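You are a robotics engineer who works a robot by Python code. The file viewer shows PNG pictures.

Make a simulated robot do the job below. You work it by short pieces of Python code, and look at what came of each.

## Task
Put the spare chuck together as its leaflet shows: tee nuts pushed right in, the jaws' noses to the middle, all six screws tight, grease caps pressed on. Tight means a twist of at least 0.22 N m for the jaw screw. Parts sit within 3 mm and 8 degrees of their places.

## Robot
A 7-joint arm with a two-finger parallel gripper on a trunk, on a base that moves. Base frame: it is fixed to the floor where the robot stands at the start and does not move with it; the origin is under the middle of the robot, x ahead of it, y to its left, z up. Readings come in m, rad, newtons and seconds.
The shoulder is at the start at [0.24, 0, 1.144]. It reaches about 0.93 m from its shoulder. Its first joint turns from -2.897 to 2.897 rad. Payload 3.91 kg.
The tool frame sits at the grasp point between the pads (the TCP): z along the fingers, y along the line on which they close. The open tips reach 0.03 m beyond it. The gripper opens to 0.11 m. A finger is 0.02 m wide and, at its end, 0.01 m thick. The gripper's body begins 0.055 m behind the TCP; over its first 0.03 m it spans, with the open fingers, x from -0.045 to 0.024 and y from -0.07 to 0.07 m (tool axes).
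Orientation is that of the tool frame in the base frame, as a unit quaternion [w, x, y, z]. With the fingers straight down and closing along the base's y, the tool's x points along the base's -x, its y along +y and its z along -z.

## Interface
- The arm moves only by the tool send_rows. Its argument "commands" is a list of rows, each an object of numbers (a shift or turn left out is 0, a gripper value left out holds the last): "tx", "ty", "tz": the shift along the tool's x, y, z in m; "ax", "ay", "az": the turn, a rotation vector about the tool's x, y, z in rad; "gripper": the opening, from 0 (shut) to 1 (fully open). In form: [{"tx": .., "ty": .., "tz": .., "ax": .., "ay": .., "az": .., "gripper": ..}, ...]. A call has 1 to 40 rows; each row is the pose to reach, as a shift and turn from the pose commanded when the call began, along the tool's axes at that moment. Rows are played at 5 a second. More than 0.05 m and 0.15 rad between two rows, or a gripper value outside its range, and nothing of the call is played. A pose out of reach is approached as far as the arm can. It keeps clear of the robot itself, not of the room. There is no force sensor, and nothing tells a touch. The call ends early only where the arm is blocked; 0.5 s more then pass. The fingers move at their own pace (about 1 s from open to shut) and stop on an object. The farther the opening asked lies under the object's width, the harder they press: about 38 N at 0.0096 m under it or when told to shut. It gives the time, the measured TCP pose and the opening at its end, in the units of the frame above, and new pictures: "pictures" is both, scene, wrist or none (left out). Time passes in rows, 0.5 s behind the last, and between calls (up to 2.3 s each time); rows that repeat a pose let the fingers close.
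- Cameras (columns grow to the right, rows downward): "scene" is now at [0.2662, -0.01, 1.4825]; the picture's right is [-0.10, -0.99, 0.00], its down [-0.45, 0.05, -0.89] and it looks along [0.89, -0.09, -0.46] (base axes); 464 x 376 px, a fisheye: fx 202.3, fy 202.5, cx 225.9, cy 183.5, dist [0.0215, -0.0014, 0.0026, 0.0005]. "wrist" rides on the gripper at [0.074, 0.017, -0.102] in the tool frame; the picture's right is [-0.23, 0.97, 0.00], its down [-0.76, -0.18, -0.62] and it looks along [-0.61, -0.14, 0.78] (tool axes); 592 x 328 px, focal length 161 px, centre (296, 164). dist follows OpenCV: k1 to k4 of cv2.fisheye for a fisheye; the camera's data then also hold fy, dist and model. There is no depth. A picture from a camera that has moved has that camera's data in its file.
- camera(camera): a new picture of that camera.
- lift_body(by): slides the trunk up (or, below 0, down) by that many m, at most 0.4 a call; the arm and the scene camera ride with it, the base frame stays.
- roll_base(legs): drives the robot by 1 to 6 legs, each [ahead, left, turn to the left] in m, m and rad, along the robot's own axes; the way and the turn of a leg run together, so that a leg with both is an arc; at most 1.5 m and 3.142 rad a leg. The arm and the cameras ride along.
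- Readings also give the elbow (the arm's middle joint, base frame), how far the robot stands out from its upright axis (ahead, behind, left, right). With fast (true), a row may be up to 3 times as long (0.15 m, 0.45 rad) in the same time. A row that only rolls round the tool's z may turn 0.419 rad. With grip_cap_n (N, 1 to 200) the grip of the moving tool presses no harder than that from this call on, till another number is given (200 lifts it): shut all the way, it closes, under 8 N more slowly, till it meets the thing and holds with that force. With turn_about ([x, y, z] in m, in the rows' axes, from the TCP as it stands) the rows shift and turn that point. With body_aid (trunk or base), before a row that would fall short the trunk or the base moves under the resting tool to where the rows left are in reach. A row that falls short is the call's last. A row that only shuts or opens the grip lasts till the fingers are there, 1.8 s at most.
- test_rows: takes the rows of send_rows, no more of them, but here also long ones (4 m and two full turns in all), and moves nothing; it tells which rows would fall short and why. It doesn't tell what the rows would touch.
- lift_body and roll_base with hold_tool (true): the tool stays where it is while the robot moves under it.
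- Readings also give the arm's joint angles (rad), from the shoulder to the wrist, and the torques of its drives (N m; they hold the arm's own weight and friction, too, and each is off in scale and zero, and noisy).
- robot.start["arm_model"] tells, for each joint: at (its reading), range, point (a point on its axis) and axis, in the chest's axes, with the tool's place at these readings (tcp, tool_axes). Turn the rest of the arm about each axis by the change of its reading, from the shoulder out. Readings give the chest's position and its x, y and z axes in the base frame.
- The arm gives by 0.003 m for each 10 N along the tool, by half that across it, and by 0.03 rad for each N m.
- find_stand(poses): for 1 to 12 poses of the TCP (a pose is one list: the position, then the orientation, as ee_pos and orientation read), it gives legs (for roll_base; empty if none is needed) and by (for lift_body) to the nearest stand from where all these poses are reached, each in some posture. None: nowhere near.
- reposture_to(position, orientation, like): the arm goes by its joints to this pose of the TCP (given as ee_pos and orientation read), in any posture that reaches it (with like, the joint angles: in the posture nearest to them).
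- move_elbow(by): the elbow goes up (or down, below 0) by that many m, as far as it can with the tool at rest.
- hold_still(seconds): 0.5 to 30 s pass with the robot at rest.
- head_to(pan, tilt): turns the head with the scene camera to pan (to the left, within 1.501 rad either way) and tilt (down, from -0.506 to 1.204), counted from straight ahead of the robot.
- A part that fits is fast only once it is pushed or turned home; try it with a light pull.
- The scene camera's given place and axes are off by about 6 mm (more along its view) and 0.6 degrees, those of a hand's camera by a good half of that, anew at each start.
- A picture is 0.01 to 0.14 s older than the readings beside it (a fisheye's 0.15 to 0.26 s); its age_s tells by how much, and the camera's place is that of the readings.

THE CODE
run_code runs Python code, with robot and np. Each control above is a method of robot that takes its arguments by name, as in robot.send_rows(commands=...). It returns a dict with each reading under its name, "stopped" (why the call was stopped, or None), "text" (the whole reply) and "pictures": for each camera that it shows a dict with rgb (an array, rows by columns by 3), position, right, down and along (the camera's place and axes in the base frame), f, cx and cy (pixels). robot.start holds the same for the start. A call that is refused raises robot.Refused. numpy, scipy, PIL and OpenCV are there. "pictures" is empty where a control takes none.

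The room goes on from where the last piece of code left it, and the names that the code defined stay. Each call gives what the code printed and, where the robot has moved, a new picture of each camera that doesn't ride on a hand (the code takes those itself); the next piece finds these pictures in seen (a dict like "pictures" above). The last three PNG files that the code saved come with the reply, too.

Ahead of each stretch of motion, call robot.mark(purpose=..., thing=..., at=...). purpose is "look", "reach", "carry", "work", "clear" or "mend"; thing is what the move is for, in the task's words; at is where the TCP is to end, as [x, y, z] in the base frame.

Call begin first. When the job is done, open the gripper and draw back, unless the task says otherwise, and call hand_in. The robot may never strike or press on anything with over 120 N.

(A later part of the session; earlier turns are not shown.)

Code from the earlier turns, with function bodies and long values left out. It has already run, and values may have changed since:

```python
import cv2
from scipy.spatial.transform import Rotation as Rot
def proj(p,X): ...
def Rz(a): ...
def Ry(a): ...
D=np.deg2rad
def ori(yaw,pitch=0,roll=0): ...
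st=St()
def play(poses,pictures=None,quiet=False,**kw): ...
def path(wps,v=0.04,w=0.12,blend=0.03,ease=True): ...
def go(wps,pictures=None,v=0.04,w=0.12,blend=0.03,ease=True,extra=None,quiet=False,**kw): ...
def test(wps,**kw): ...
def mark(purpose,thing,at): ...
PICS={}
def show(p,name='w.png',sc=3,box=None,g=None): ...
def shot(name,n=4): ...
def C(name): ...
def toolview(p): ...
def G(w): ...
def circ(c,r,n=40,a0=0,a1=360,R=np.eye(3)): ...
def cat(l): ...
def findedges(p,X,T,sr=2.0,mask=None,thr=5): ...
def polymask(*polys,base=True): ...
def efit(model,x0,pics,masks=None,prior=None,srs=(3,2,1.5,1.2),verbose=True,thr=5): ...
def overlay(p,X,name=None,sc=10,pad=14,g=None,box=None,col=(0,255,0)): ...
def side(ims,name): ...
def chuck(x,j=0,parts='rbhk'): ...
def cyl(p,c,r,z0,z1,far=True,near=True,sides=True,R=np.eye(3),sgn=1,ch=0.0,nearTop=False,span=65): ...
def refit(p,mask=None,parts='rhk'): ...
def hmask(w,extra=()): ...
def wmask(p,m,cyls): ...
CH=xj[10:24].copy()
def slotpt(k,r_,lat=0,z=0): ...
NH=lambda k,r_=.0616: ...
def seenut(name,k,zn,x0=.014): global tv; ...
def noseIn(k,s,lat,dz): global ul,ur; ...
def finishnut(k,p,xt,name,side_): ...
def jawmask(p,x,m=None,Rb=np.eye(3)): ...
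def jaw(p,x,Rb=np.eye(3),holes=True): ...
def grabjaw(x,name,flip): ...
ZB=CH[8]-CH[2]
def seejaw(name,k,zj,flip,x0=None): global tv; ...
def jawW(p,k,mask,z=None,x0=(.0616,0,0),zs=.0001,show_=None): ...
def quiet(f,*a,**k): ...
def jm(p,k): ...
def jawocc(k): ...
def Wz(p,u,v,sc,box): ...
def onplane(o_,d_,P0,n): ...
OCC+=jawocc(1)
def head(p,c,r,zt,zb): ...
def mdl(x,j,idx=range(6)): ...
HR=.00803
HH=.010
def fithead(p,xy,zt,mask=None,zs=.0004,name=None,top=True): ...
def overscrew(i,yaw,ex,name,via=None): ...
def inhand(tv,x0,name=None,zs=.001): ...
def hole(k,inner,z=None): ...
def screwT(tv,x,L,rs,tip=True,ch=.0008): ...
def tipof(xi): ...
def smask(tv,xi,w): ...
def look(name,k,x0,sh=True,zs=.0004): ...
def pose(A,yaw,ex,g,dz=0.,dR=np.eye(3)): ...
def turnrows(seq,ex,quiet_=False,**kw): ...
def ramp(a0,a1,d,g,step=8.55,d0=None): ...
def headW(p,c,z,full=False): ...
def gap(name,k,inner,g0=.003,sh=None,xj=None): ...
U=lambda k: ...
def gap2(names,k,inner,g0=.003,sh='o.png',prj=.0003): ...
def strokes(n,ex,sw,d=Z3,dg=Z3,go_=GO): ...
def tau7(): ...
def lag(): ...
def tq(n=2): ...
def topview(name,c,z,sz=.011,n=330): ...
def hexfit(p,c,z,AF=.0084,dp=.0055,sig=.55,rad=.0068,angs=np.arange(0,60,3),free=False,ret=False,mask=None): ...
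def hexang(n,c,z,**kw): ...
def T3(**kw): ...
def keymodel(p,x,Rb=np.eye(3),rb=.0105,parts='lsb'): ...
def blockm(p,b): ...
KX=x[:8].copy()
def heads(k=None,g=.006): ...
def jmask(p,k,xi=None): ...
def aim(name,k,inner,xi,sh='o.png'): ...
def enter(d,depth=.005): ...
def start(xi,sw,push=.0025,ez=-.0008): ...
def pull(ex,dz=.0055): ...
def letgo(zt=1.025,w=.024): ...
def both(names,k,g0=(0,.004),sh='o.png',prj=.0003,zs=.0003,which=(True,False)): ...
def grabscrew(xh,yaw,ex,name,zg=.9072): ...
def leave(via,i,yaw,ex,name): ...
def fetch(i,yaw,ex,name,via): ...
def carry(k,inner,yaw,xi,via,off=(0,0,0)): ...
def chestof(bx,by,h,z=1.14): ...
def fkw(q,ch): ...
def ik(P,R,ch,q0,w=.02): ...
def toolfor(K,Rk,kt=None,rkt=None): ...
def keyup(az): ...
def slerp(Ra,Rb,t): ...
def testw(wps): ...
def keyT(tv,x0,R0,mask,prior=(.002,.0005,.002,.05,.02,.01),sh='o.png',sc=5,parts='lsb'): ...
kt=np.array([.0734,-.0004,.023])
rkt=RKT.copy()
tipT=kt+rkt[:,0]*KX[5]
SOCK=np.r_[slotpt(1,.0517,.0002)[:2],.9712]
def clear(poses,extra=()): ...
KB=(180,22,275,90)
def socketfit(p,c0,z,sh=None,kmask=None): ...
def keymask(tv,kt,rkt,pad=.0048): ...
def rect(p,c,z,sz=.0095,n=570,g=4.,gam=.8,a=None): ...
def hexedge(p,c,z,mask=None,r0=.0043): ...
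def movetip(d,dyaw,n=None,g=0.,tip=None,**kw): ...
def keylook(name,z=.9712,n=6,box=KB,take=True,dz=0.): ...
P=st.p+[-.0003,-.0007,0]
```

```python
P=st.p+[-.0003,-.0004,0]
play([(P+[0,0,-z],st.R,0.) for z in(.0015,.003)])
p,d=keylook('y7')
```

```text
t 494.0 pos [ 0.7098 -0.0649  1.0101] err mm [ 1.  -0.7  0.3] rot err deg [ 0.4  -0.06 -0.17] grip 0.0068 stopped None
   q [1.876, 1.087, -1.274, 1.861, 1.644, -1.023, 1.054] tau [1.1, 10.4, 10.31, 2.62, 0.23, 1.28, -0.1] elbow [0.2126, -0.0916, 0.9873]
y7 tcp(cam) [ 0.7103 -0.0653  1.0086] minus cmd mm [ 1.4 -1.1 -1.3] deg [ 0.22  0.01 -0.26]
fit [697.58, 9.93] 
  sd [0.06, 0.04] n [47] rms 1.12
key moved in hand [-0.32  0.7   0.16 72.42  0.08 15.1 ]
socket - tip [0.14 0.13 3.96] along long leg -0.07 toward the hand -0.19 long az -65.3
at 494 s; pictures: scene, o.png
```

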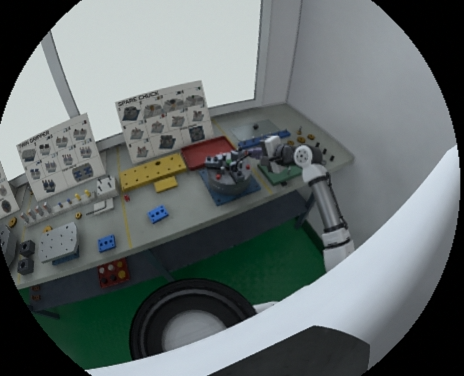

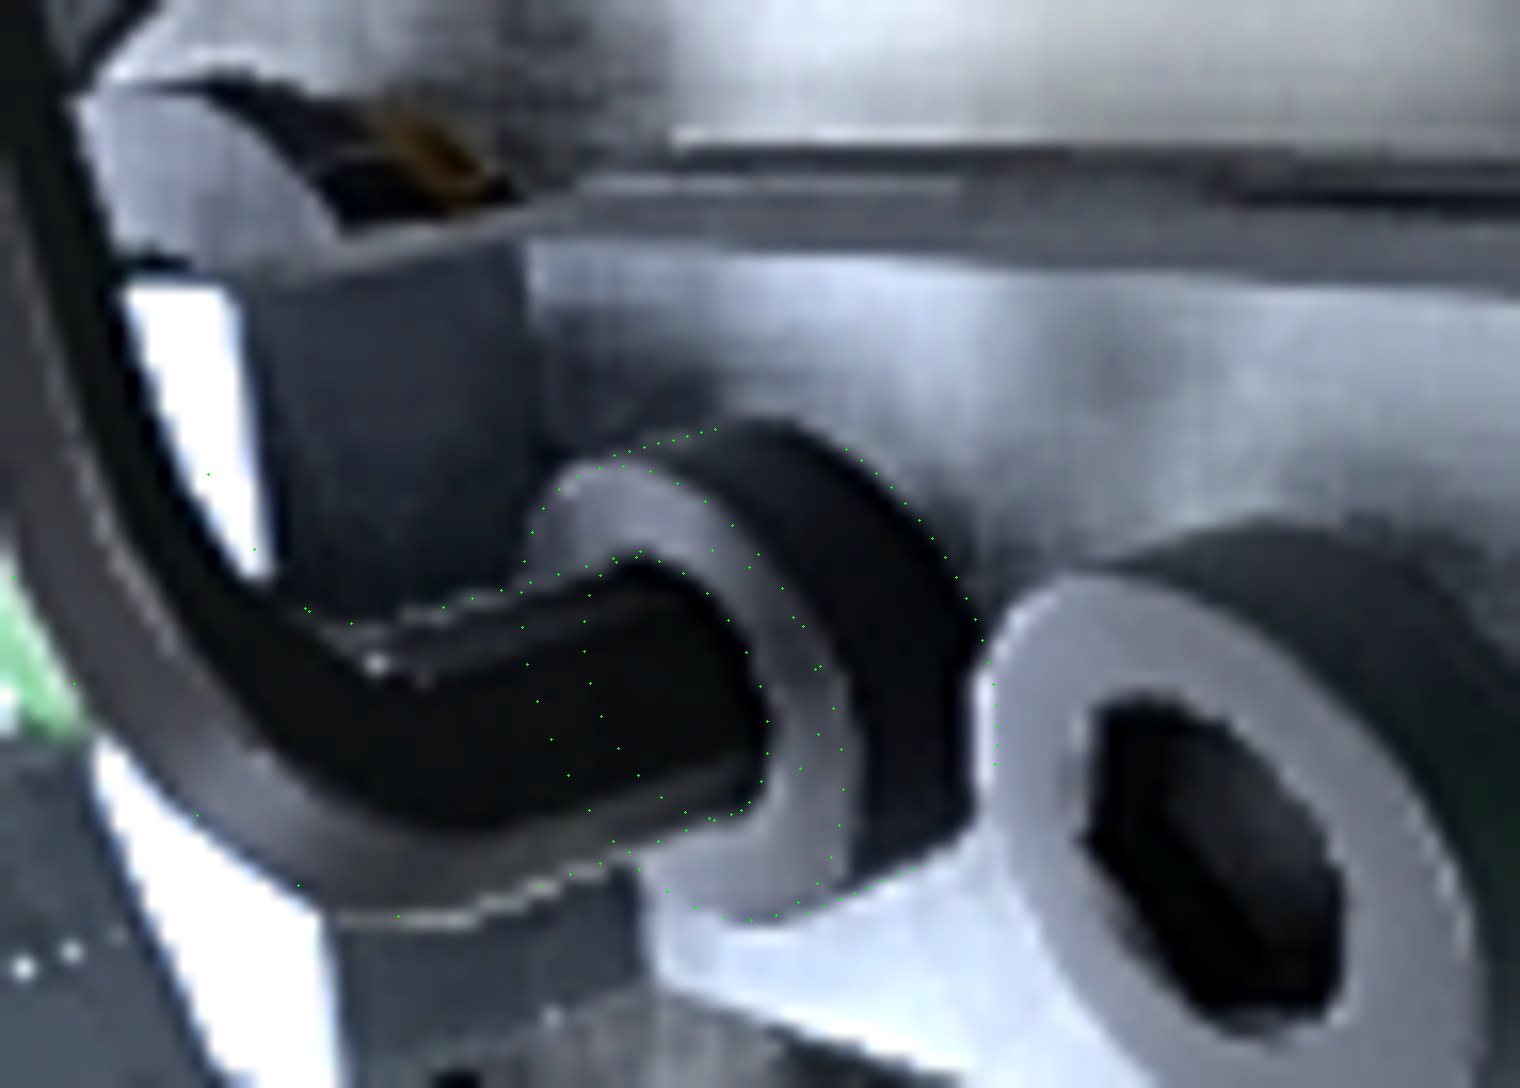

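```python
T0=st.p+st.R@tipT; R0=st.R.copy(); nrm=R0@rkt[:,2]; l=R0@rkt[:,1]
ax=np.cross([0,0,1.],l); print((Rot.from_rotvec(ax*.1).as_matrix()@l)[2])
def droop(a,dz,g): 
    R=Rot.from_rotvec(ax*D(a)).as_matrix()@R0; return (T0+[0,0,dz]-R@tipT,R,g)
play([droop(0,-.001,0.),droop(1,-.001,0.),droop(2,-.001,0.)])
p,d=keylook('y8')
mark('clear','hex key',st.p-.05*st.R[:,2])
r=play([(st.p,st.R,G(.0125))])
p=shot('y9',6); tv=toolview(p)
overlay(tv,keymodel(tv,np.r_[kt,0,KX[4:]],rkt)[0],'o2.png',sc=9,box=(190,20,330,160),g=2.5);
```

```text
-0.09983341664682822
t 495.1 pos [ 0.7102 -0.0653  1.005 ] err mm [ 0.7  0.2 -1.3] rot err deg [-0.16  0.11 -0.07] grip 0.0068 stopped None
   q [1.874, 1.094, -1.285, 1.845, 1.67, -1.021, 1.056] tau [0.46, 10.89, 10.23, 2.19, 0.55, 1.05, -0.06] elbow [0.2161, -0.0948, 0.99]
y8 tcp(cam) [ 0.7101 -0.0653  1.0046] minus cmd mm [ 0.7  0.2 -1.6] deg [-0.05  0.02 -0.16]
fit [696.06, 10.41] 
  sd [0.05, 0.04] n [47] rms 0.85
key moved in hand [-0.39  0.7   0.11 21.19 -0.38 23.97]
socket - tip [-0.49 -0.5   6.82] along long leg 0.01 toward the hand 0.66 long az -65.2
t 495.8 pos [ 0.7103 -0.0654  1.0052] err mm [ 0.8  0.1 -1.1] rot err deg [-0.16  0.11 -0.07] grip 0.0128 stopped None
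   q [1.873, 1.096, -1.283, 1.845, 1.67, -1.025, 1.056] tau [0.53, 10.13, 10.35, 2.41, 0.49, 1.24, -0.06] elbow [0.2125, -0.0957, 0.9907]
y9 tcp(cam) [ 0.7102 -0.0653  1.0048] minus cmd mm [ 0.7  0.2 -1.4] deg [-0.04  0.08 -0.11]
at 497 s; pictures: scene, o.png, o2.png
```

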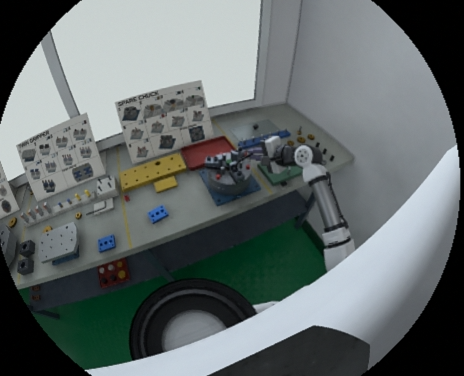

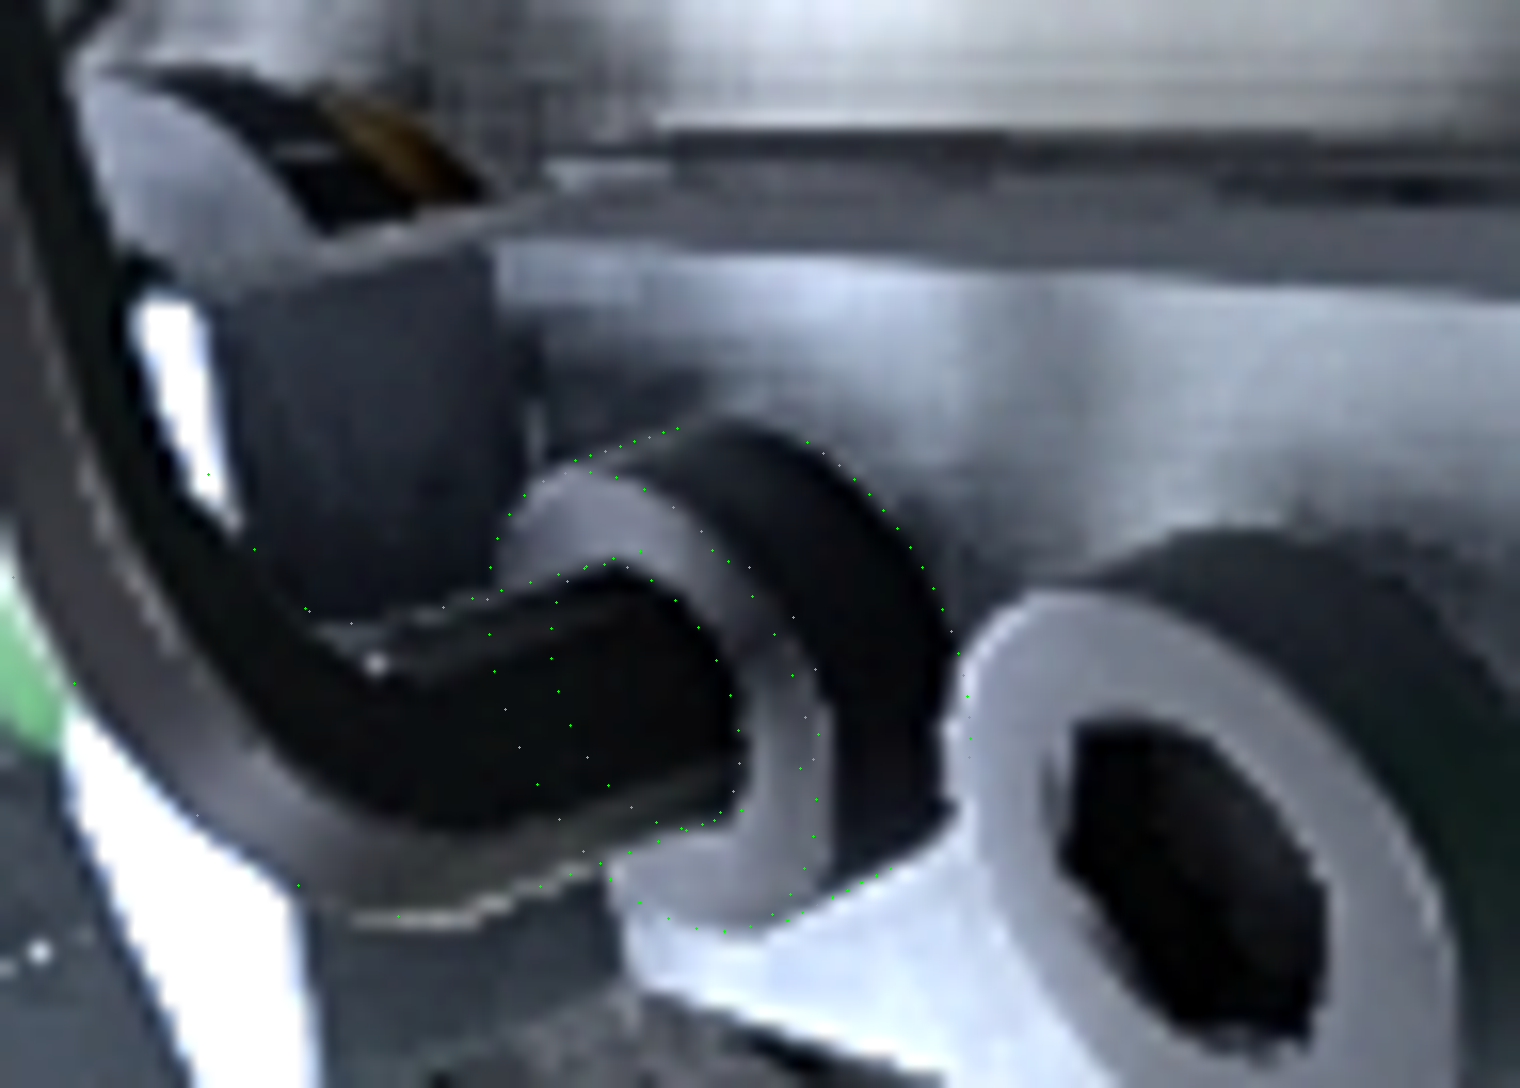

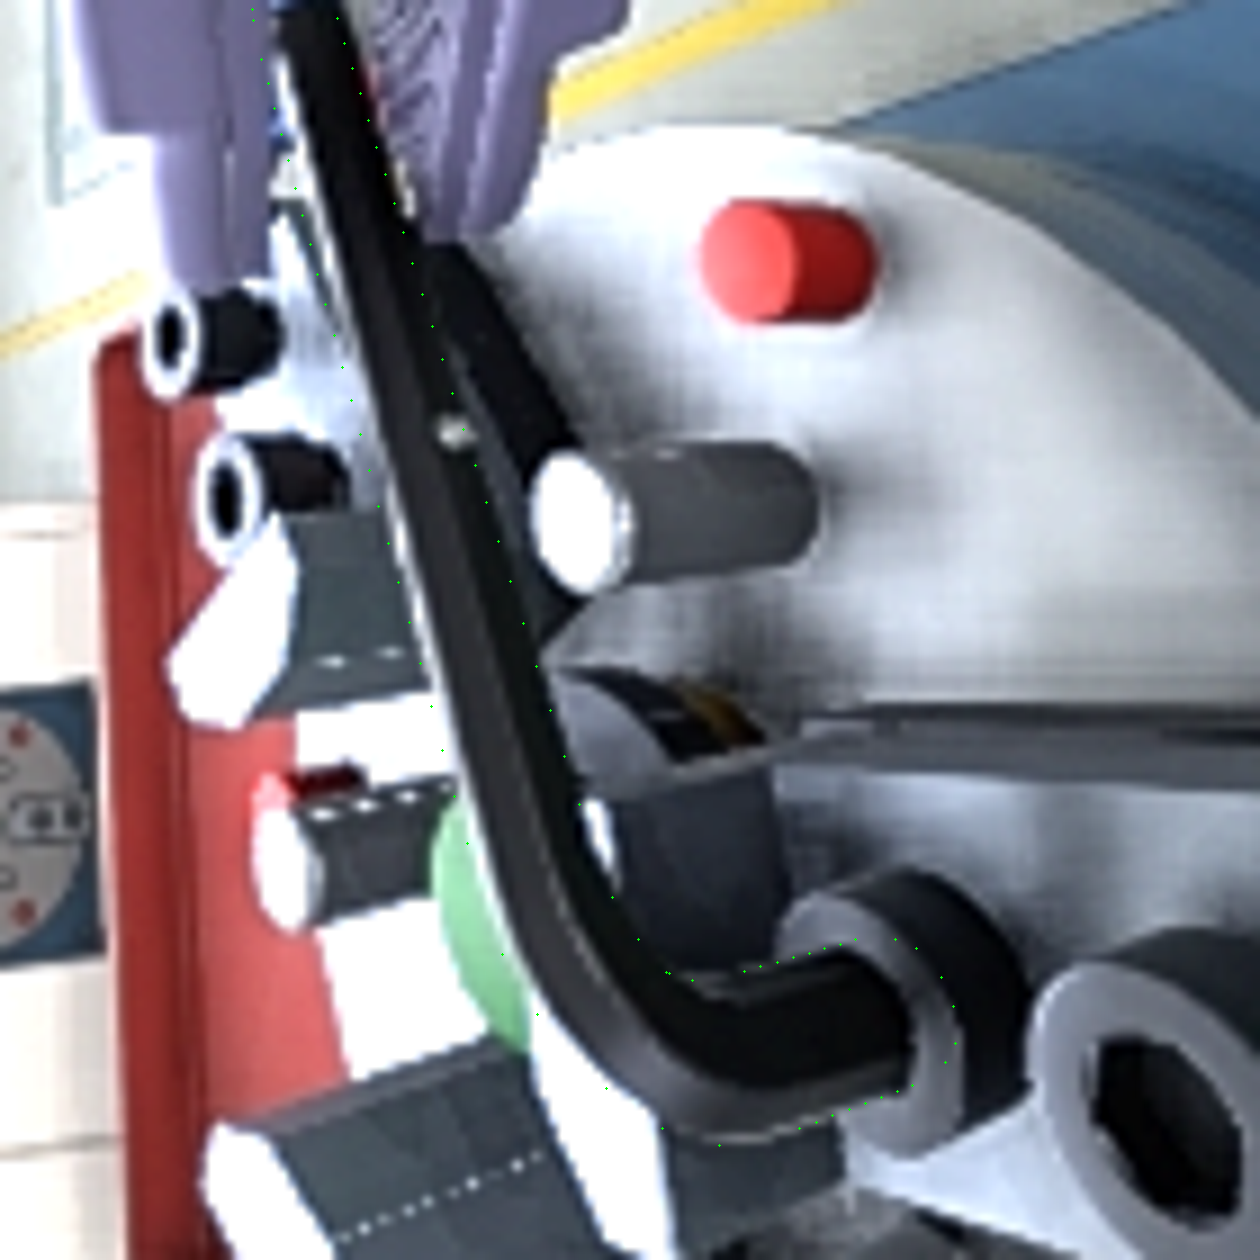

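```python
r=play([(st.p,st.R,G(.021))])
p=shot('y10',6); tv=toolview(p)
overlay(tv,keymodel(tv,np.r_[kt,0,KX[4:]],rkt)[0],'o2.png',sc=8,box=(190,20,330,170),g=2.5);
```

```text
t 500.1 pos [ 0.7103 -0.0653  1.0051] err mm [ 0.8  0.2 -1.2] rot err deg [-0.16  0.11 -0.07] grip 0.021 stopped None
   q [1.873, 1.096, -1.283, 1.845, 1.67, -1.025, 1.056] tau [0.31, 10.39, 10.42, 2.57, 0.5, 1.24, -0.06] elbow [0.2125, -0.0957, 0.9907]
y10 tcp(cam) [ 0.7102 -0.0653  1.0048] minus cmd mm [ 0.7  0.2 -1.4] deg [-0.04  0.08 -0.11]
at 500 s; pictures: scene, o2.png
```

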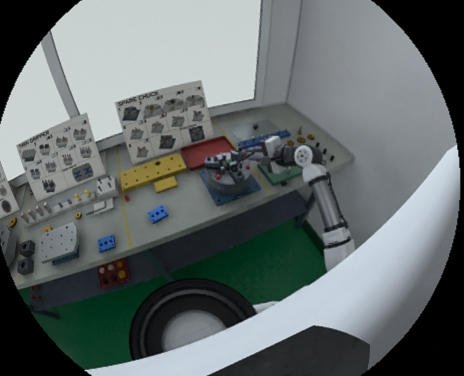

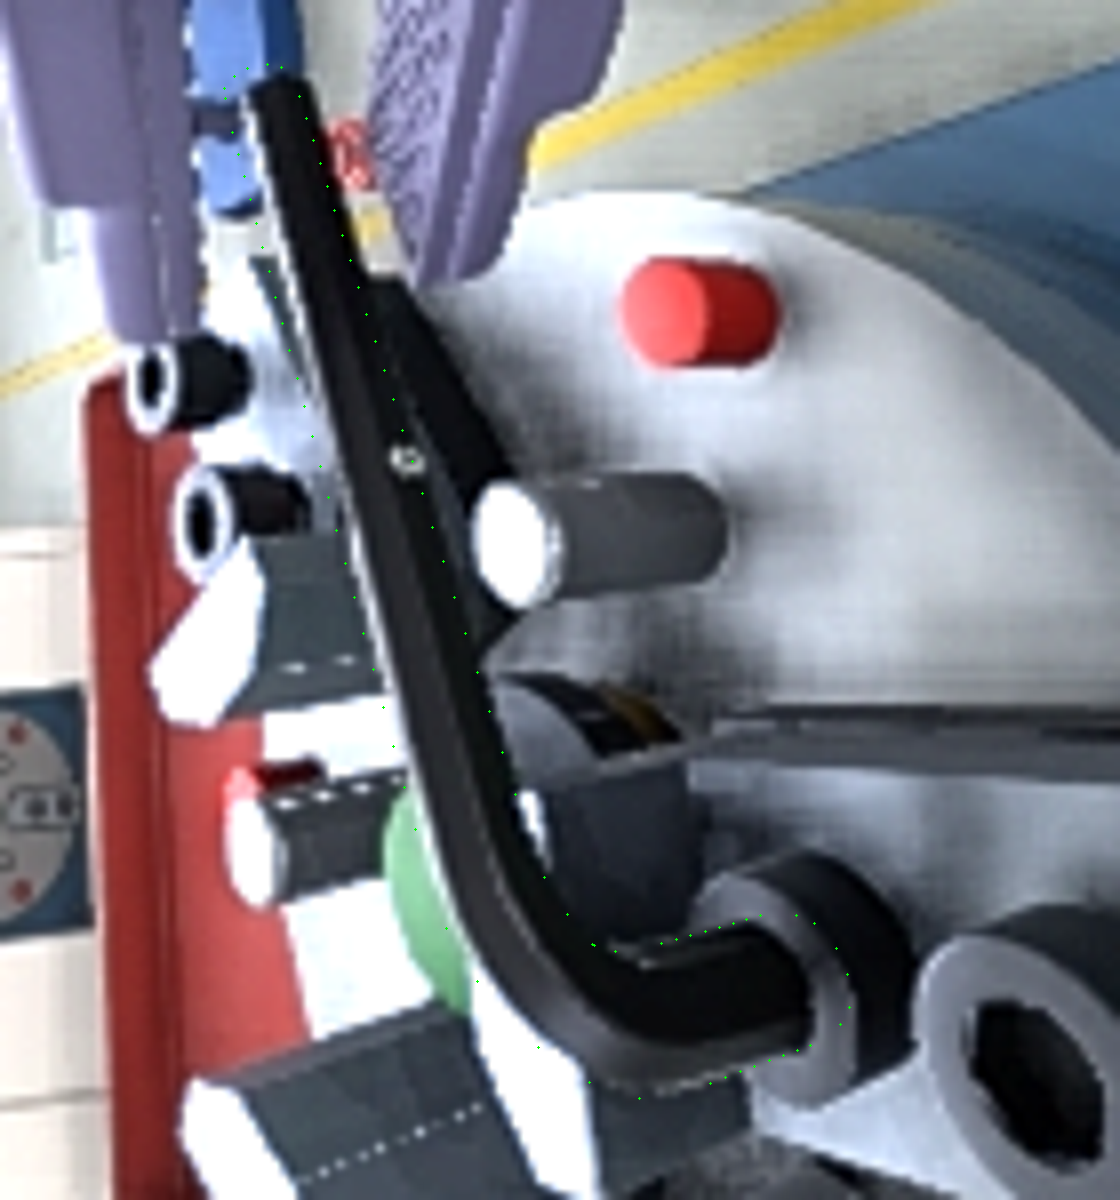

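```python
pA=C('y10'); Ks=pA['tcp']+pA['R']@kt; Rs=pA['R']@rkt
def keyW(ps,K,R,masks,prior,sh='o.png',prj=.0004,sc=6,parts='lsb'):
    n=len(ps)
    def f(x,j):
        X,T=keymodel(ps[j],np.r_[K+R@x[:3],0,KX[4:]],R@Rot.from_rotvec(x[3:6]).as_matrix(),parts=parts); return X+x[6+3*j:9+3*j],T
    x=efit(f,np.zeros(6+3*n),ps,masks,prior=list(prior)+[prj]*(3*n),srs=(4,3,2,1.5,1.2))
    if sh: side([overlay(ps[j],f(x,j)[0],None,sc=sc,pad=8,g=2.2) for j in range(n)],sh)
    R2_=R@Rot.from_rotvec(x[3:6]).as_matrix(); K2=K+R@x[:3]
    print('corner',K2,'short',R2_[:,0],'long az %.1f droop %.2f'%(np.rad2deg(np.arctan2(R2_[1,1],R2_[0,1])),-np.rad2deg(np.arcsin(R2_[2,1]))))
    return K2,R2_
hm=lambda p,c:wmask(p,hmask(p['gw']+.001),[(c,.0075,.962,.9715)])
Ks,Rs=keyW([pA],Ks,Rs,[hm(pA,SOCK-[.003,.002,0])],[.001,.001,.0005,.01,.02,.04],sh='o2.png')
RK2=np.array([[0,0,1.],[-1,0,0],[0,-1,0]]).T; print(np.linalg.det(RK2))
KT2=np.array([0,0,.017])
P3,R3=toolfor(Ks,Rs,KT2,RK2); mark('reach','hex key',P3)
dd=st.R[:,2].copy(); Pa=st.p.copy(); Ra=st.R.copy()
Pm=toolfor(Ks,Rs@Ry(0),np.array([.04,0,.072]),slerp(Ra,R3,.5).T@Rs)[0]
wp=[(Pa-.022*dd,Ra,G(.021),.015),(Pm,slerp(Ra,R3,.5),G(.02)),(P3-.034*R3[:,2],R3,G(.02))]
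ps_=path(wp,.04,.12,.015,True)
kp=np.array([Ks+Rs[:,1]*s for s in np.linspace(0,.09,10)])
print([round(((kp-P)@R)[:,2].min()*1e3) for P,R,g in ps_]); test(wp)
```

```text
fit [1.36, 0.24, -0.42, -0.57, -42.57, -28.64, 0.26, 0.09, -0.22] 
  sd [0.48, 0.39, 0.41, 5.99, 16.9, 5.07, 0.36, 0.37, 0.37] n [52] rms 1.24
corner [0.6975 0.0099 0.9942] short [-0.0666  0.039  -0.997 ] long az -65.1 droop 3.64
1.0
[33, 46, 51, 56, 62, 67, 68, 64, 59, 55, 52, 51]
every row is in reach
at 500 s; pictures: scene, o2.png
```

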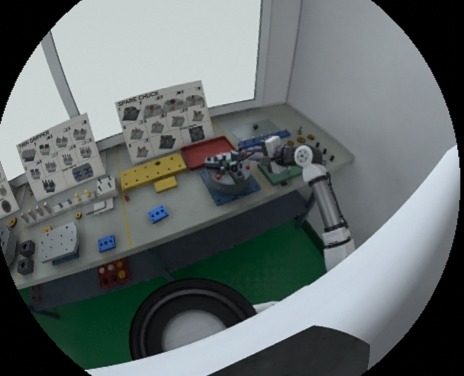

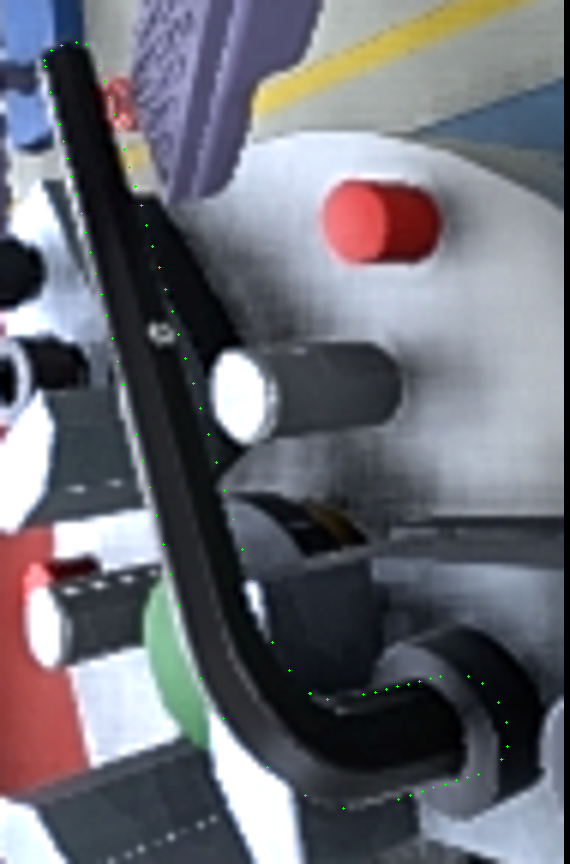

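```python
def level(R):
    "the same long leg, the key's plane upright"
    l=R[:,1]; n=np.cross([0,0,-1.],l); n/=np.linalg.norm(n); return np.stack([np.cross(l,n),l,n],1)
Rs=level(Rs); KT2=np.array([0,0,.020]); P3,R3=toolfor(Ks,Rs,KT2,RK2)
wp=[(Pa-.022*dd,Ra,G(.021),.015),(Pm,slerp(Ra,R3,.5),G(.02)),(P3-.028*R3[:,2],R3,G(.02),.025)]
go(wp,blend=.015)
pB=shot('y11',6)
Ks2,Rs2=keyW([pA,pB],Ks,Rs,[hm(pA,SOCK-[.003,.002,0]),hm(pB,SOCK-[.003,.002,0])],[.002,.002,.002,.03,.02,.03])
show(pB,'w.png')
```

```text
t 503.1 pos [0.6997 0.0067 1.04  ] err mm [ 1.  -0.5 -2.1] rot err deg [ 0.    0.03 -0.13] grip 0.021 stopped None
   q [1.442, 1.669, -1.436, 1.682, 1.749, -1.696, 1.529] tau [0.86, 12.31, 11.1, -0.82, 0.08, 0.14, -0.01] elbow [0.3597, -0.104, 1.197]
y11 tcp(cam) [0.6987 0.0072 1.0412] minus cmd mm [-0.1 -0.  -0.8] deg [ 0.01  0.08 -0.08]
fit [1.29, 0.17, -2.19, 5.91, -68.42, 0.55, -0.08, -0.03, -0.06, 0.16, 0.07, 0.0] 
  sd [0.49, 0.41, 0.35, 4.69, 13.33, 4.29, 0.34, 0.38, 0.39, 0.34, 0.39, 0.4] n [53, 16] rms 1.1
corner [0.6995 0.0108 0.9929] short [-0.0885  0.0284 -0.9957] long az -65.5 droop 3.60
at 503 s; pictures: scene, o.png, w.png
```

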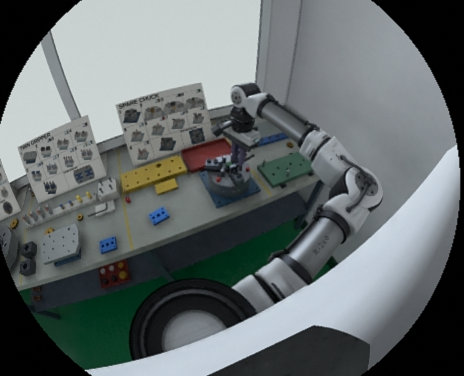

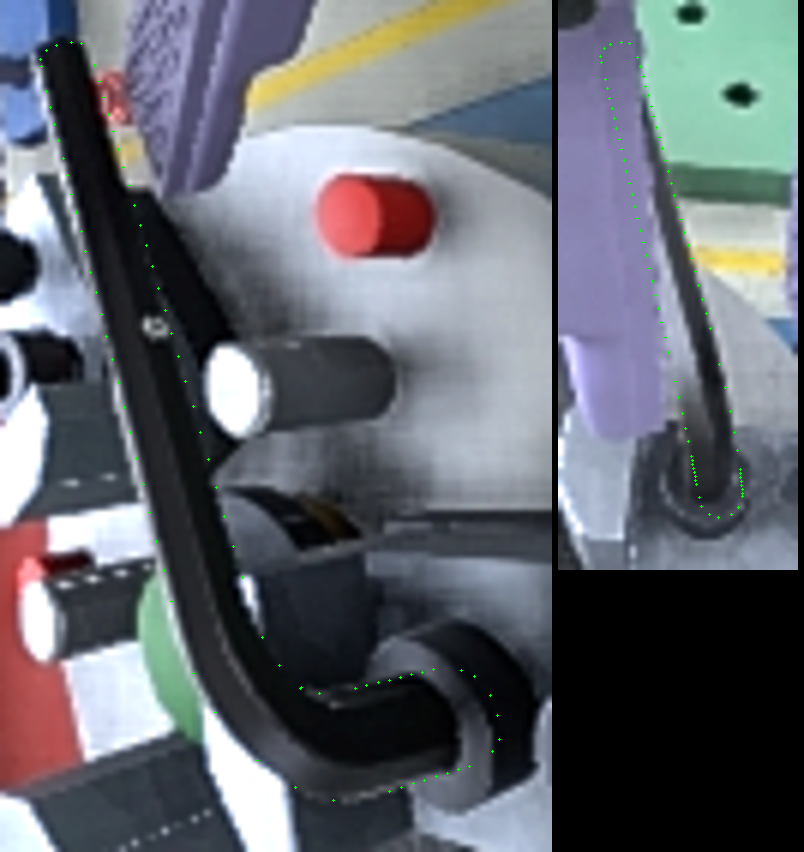

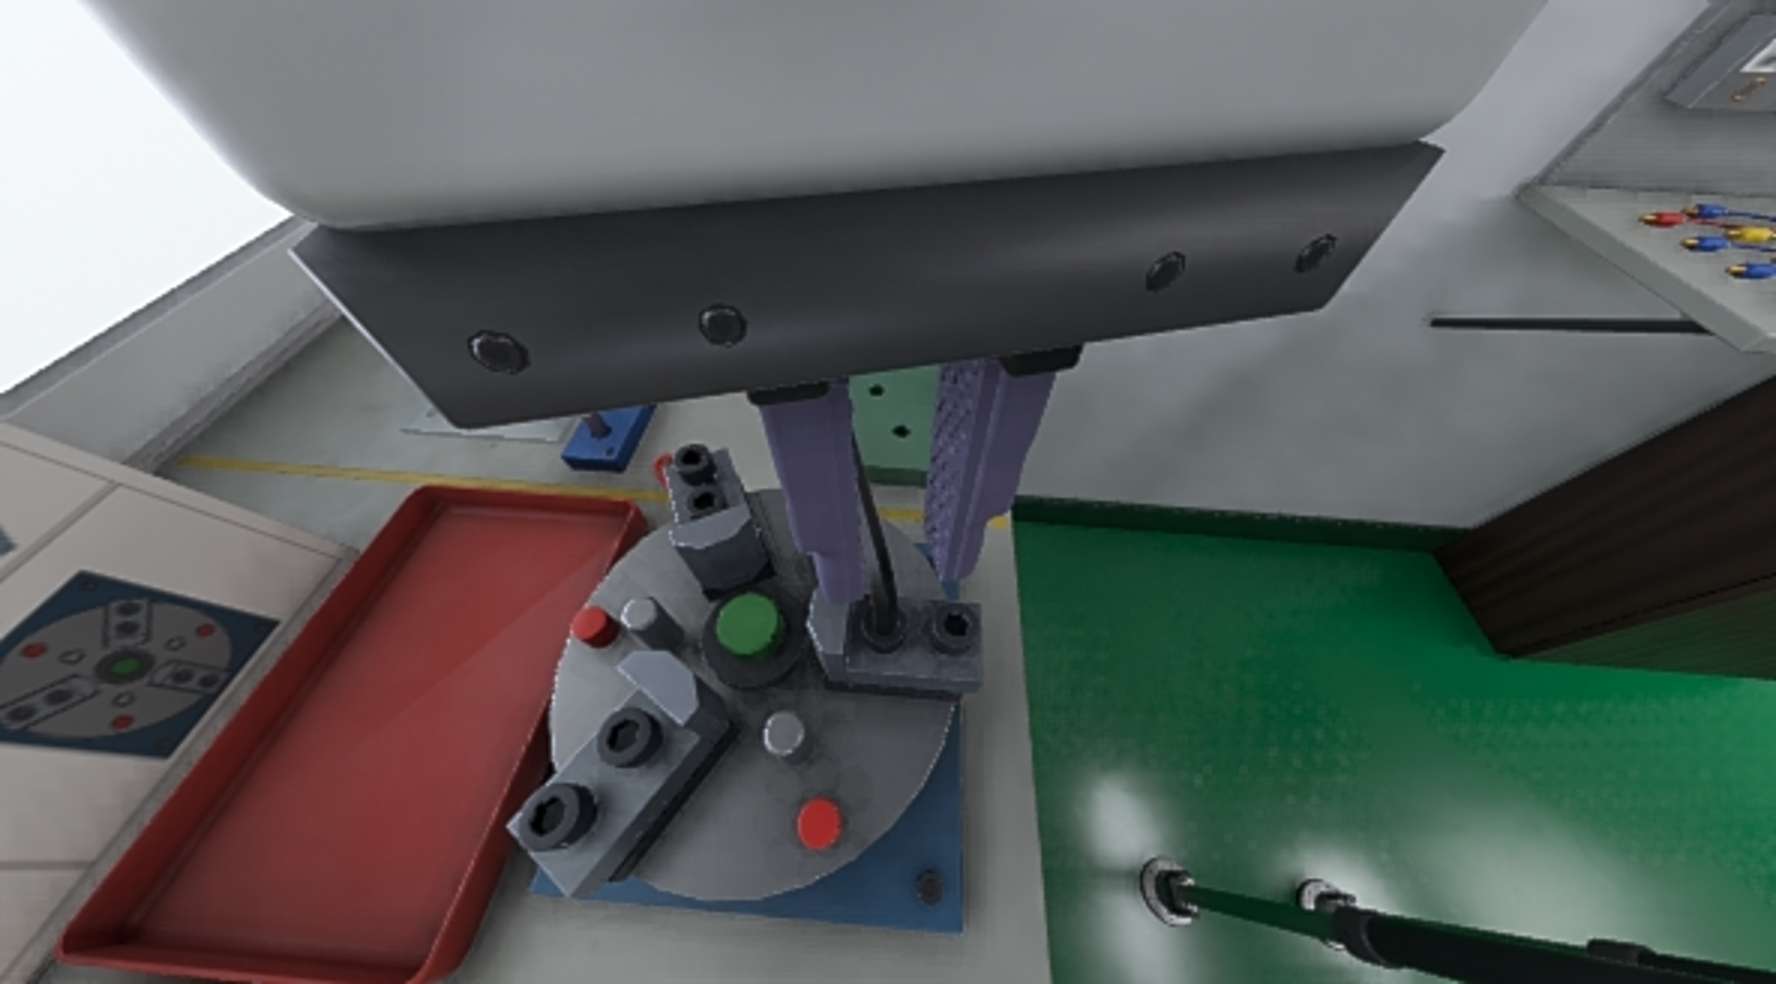

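```python
def kmaskW(p,K,R):
    m=polymask()
    for a,b in((K,K+R[:,0]*.02),(K,K+R[:,1]*KX[4])):
        pts=np.array([e+.006*np.array(s) for e in(a,b) for s in[(1,0,0),(-1,0,0),(0,1,0),(0,-1,0),(0,0,1),(0,0,-1)]])
        cv2.fillConvexPoly(m,cv2.convexHull(np.round(proj(p,pts)).astype(np.int32)),0)
    return m
def allmask(p):
    m=hmask(p['gw']+.001)
    for k in range(3):
        pts=np.array([slotpt(k,.062+a,s*.016,ZB+h) for a,h in[(.028,-.012),(.028,.019),(-.038,-.012),(-.038,.039),(-.023,.039)] for s in(1,-1)])
        cv2.fillConvexPoly(m,cv2.convexHull(np.round(proj(p,pts)).astype(np.int32)),0)
    return wmask(p,m,OCC+heads())
km=kmaskW(pB,Ks,Rs)
pT=refit(pB,allmask(pB)&km,'r')
f=lambda x,j:cyl(pT,x[:2],HR,.9712,.9712-HH,nearTop=True,span=70)
c=efit(f,SOCK[:2],[pT],[km&hmask(.022)],prior=[.001,.001],srs=(2,1.5,1.2)); print(c,SOCK)
f2=lambda x,j:cyl(pT,x[:2],HR,.9758,.9758-HH,nearTop=True,span=60)
c2=efit(f2,slotpt(1,.0767)[:2],[pT],None,prior=[.002,.002],srs=(2,1.5,1.2)); print(c2,slotpt(1,.0767,.0002))
overlay(pT,np.vstack([f(c,0)[0],f2(c2,0)[0],chuck(CH,0,'r')[0]]),'o.png',sc=9,box=(250,20,420,190));
S_=np.r_[SOCK[:2],.968]; print('socket in tool',pT['R'].T@(S_-pT['tcp'])*1e3,'tool z',pT['R'][:,2])
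```

```text
chuck seen minus model mm [-0.37  0.45  1.07] deg 0.0
   true tcp [0.699  0.0067 1.0402] minus cmd mm [ 0.28 -0.47 -1.9 ]
fit [699.88, 12.37] 
  sd [0.08, 0.08] n [51] rms 1.21
[0.6999 0.0124] [0.6999 0.012  0.9712]
fit [675.19, 9.23] 
  sd [0.06, 0.05] n [73] rms 1.0
[0.6752 0.0092] [0.6751 0.0088 0.9315]
socket in tool [-0.2364  3.0796 72.2845] tool z [-0.028   0.0578 -0.9979]
at 503 s; pictures: o.png
```

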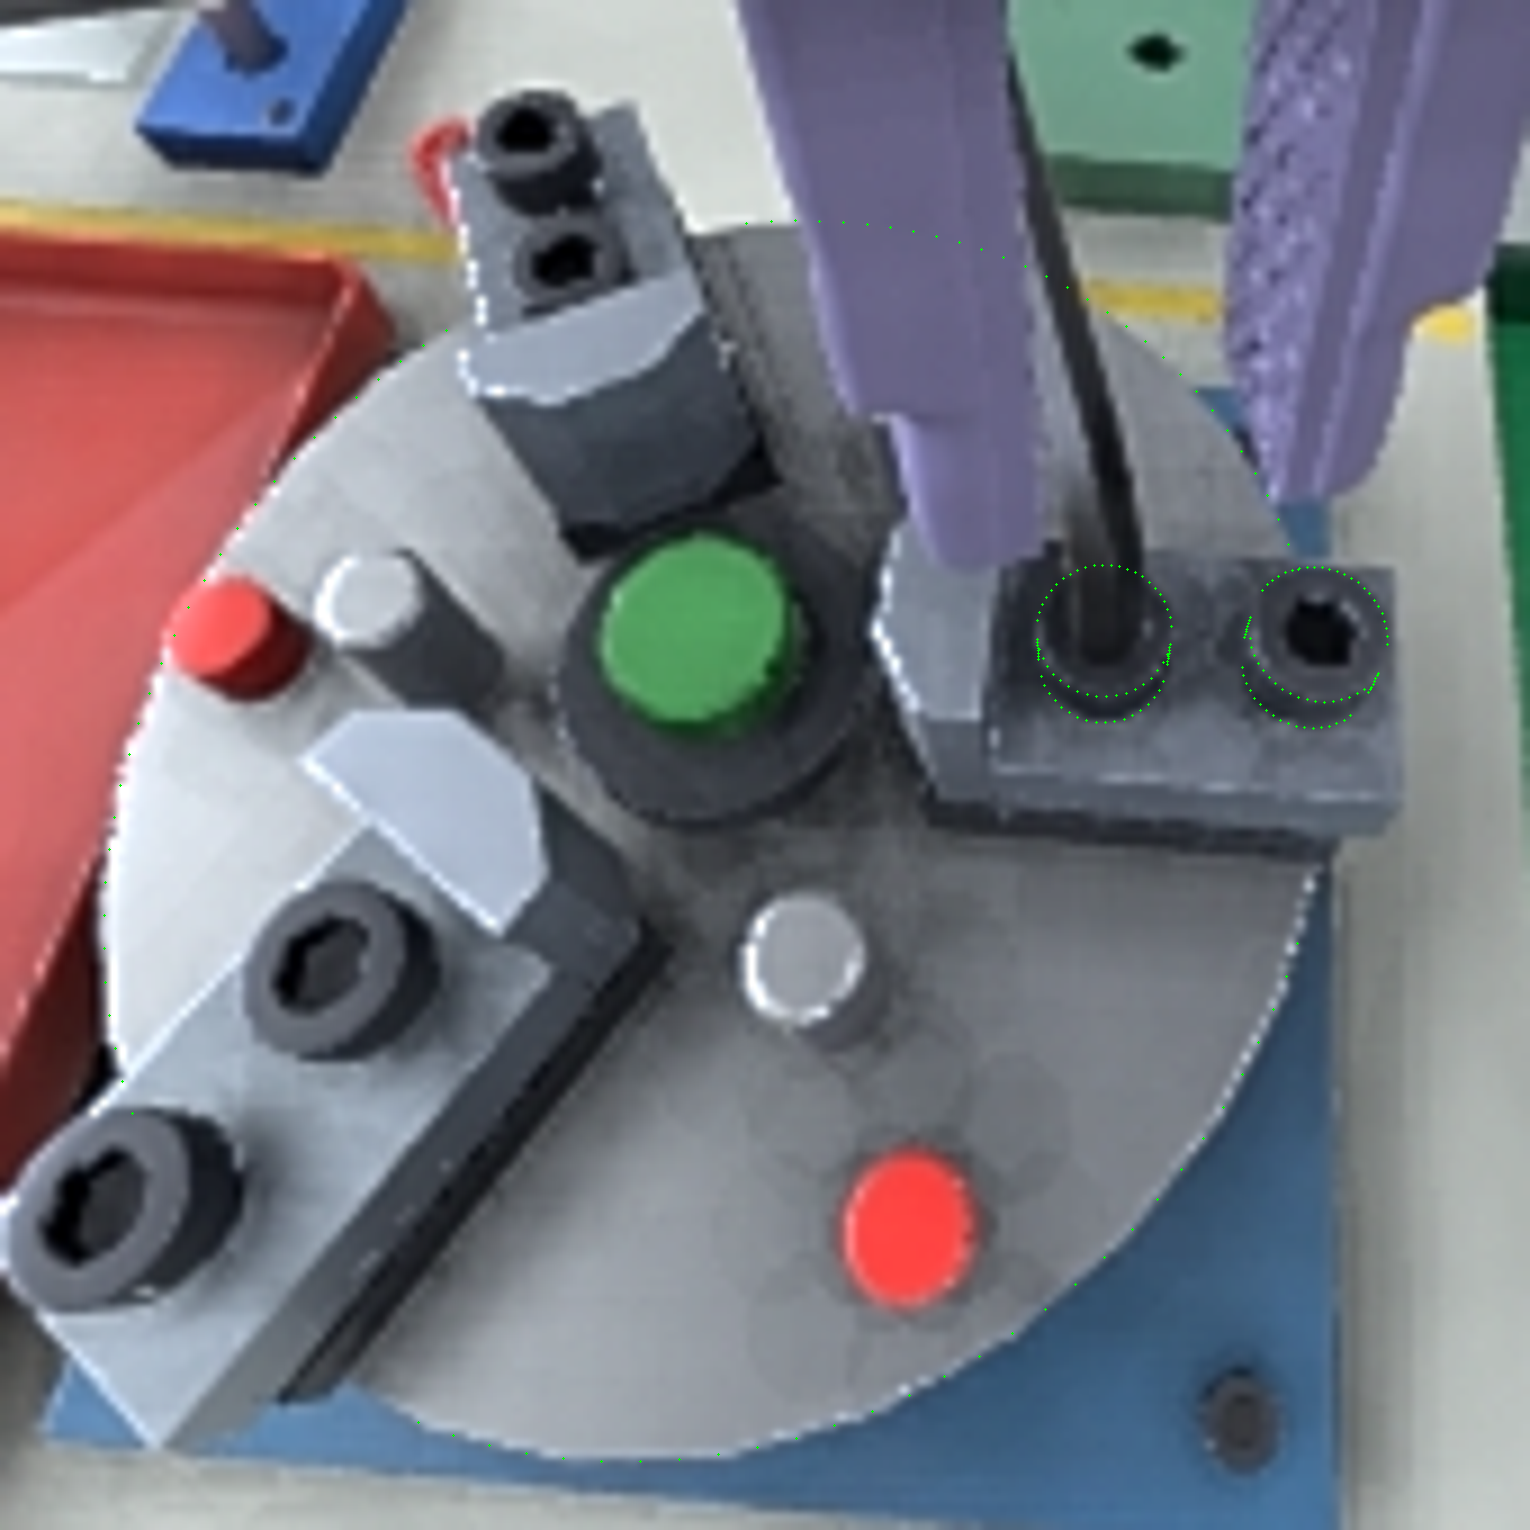

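```python
s_=pT['R'].T@(S_-pT['tcp']); dv=pT['R']@np.array([s_[0],s_[1],0]); dd=st.R[:,2]; P=st.p+dv
play([(P+dd*z,st.R,G(.018)) for z in(.006,.016,.023,.0262)])
p=shot('y12',6)
pT=refit(p,allmask(p)&kmaskW(p,Ks,Rs),'r'); s_=pT['R'].T@(S_-pT['tcp']); print('socket in tool',s_*1e3)
f=lambda x,j:cyl(pT,x[:2],HR,.9712,.9712-HH,nearTop=True,span=70)
c=efit(f,SOCK[:2],[pT],[km&hmask(.019)],prior=[.001,.001],srs=(2,1.5,1.2)); print(c,SOCK)
overlay(pT,f(SOCK,0)[0],'o.png',sc=12,box=(255,90,345,190));
```

```text
t 504.2 pos [0.7016 0.0096 1.014 ] err mm [ 0.7 -0.2 -1.9] rot err deg [ 0.    0.03 -0.13] grip 0.0178 stopped None
   q [1.438, 1.63, -1.468, 1.691, 1.707, -1.669, 1.534] tau [0.77, 11.84, 11.39, -0.54, 0.14, 0.07, -0.09] elbow [0.3628, -0.106, 1.181]
y12 tcp(cam) [0.7019 0.0088 1.0154] minus cmd mm [ 1.  -1.  -0.5] deg [-0.03  0.06 -0.14]
chuck seen minus model mm [-0.    0.27  1.35] deg 0.0
   true tcp [0.7019 0.0085 1.014 ] minus cmd mm [ 0.97 -1.26 -1.87]
socket in tool [ 1.0532 -0.331  46.1844]
fit [700.46, 11.84] 
  sd [0.07, 0.17] n [22] rms 1.04
[0.7005 0.0118] [0.6999 0.012  0.9712]
at 504 s; pictures: scene, o.png
```

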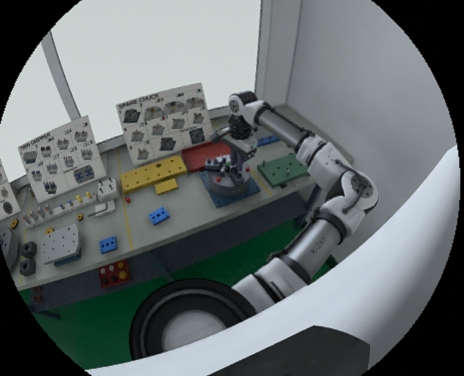

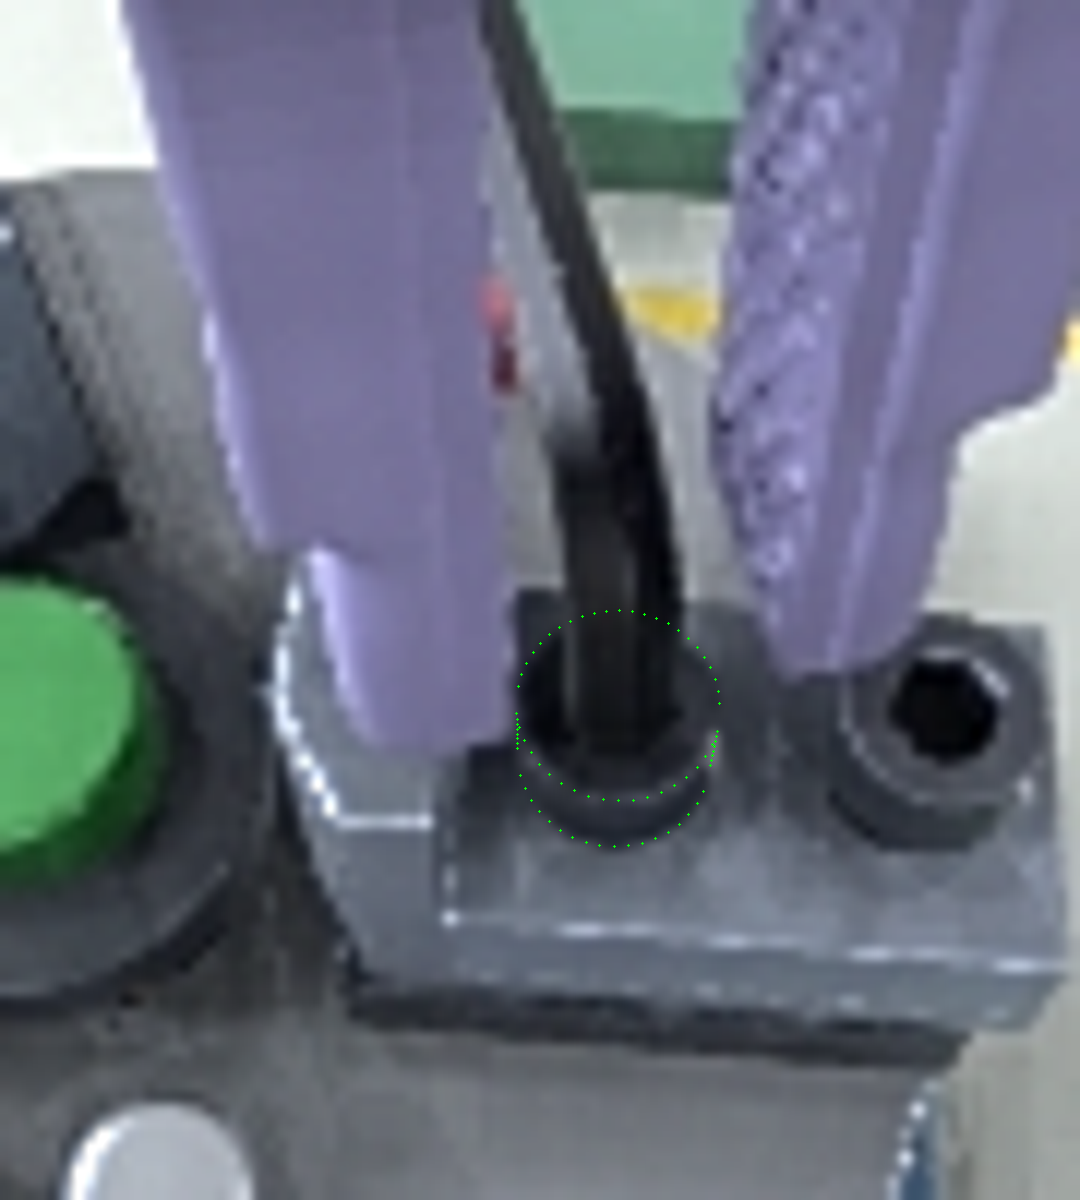

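```python
P=st.p+st.R@[.0008,-.0002,0]
r=play([(P,st.R,G(.014)),(P+[0,0,1e-5],st.R,G(.014)),(P+[0,0,1e-5],st.R,0.)])
assert .005<r['grip_width']<.009
pg=shot('y13',6)
SZ=.046; A=st.p+st.R@[0,0,SZ]; yw=np.rad2deg(np.arctan2(-st.R[1,0],-st.R[0,0])); print(yw)
mark('work','screw',A+[0,0,SZ])
Rv=ori(yw,0); R0=st.R.copy()
r=play([(A-slerp(R0,Rv,t)@[0,0,SZ],slerp(R0,Rv,t),0.) for t in(.5,1)])
p=shot('y14',6)
pT=refit(p,allmask(p)&kmaskW(p,Ks,Rs),'r'); s_=pT['R'].T@(S_-pT['tcp']); print('socket in tool',s_*1e3)
side([overlay(toolview(C(n)),keymodel(toolview(C(n)),np.r_[0,0,.018,0,KX[4:]],RK2)[0],None,sc=12,box=(265,90,335,190),g=2.5) for n in('y13','y14')],'o.png')
```

```text
t 505.4 pos [0.7017 0.0105 1.0144] err mm [ 1.3  0.1 -1.5] rot err deg [ 0.    0.03 -0.13] grip 0.0072 stopped None
   q [1.438, 1.63, -1.468, 1.696, 1.707, -1.67, 1.538] tau [0.1, 12.19, 11.23, -0.94, 0.08, 0.24, -0.07] elbow [0.3628, -0.106, 1.181]
y13 tcp(cam) [0.7019 0.0105 1.0149] minus cmd mm [ 1.5  0.1 -1. ] deg [ 0.13  0.23 -0.13]
-65.1204458021338
t 506.1 pos [0.7    0.0126 1.015 ] err mm [ 0.8 -0.4 -1. ] rot err deg [ 0.32  0.07 -0.13] grip 0.0072 stopped None
   q [1.447, 1.642, -1.473, 1.745, 1.662, -1.651, 1.571] tau [1.43, 11.98, 11.61, -1.45, -0.23, 0.21, -0.05] elbow [0.3609, -0.1061, 1.1855]
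y14 tcp(cam) [0.7002 0.0127 1.0162] minus cmd mm [ 1.  -0.3  0.1] deg [ 0.33  0.03 -0.09]
chuck seen minus model mm [0.37 0.96 1.81] deg 0.0
   true tcp [0.6998 0.0118 1.0143] minus cmd mm [ 0.65 -1.27 -1.7 ]
socket in tool [-0.111   0.0282 46.3423]
at 506 s; pictures: scene, o.png
```

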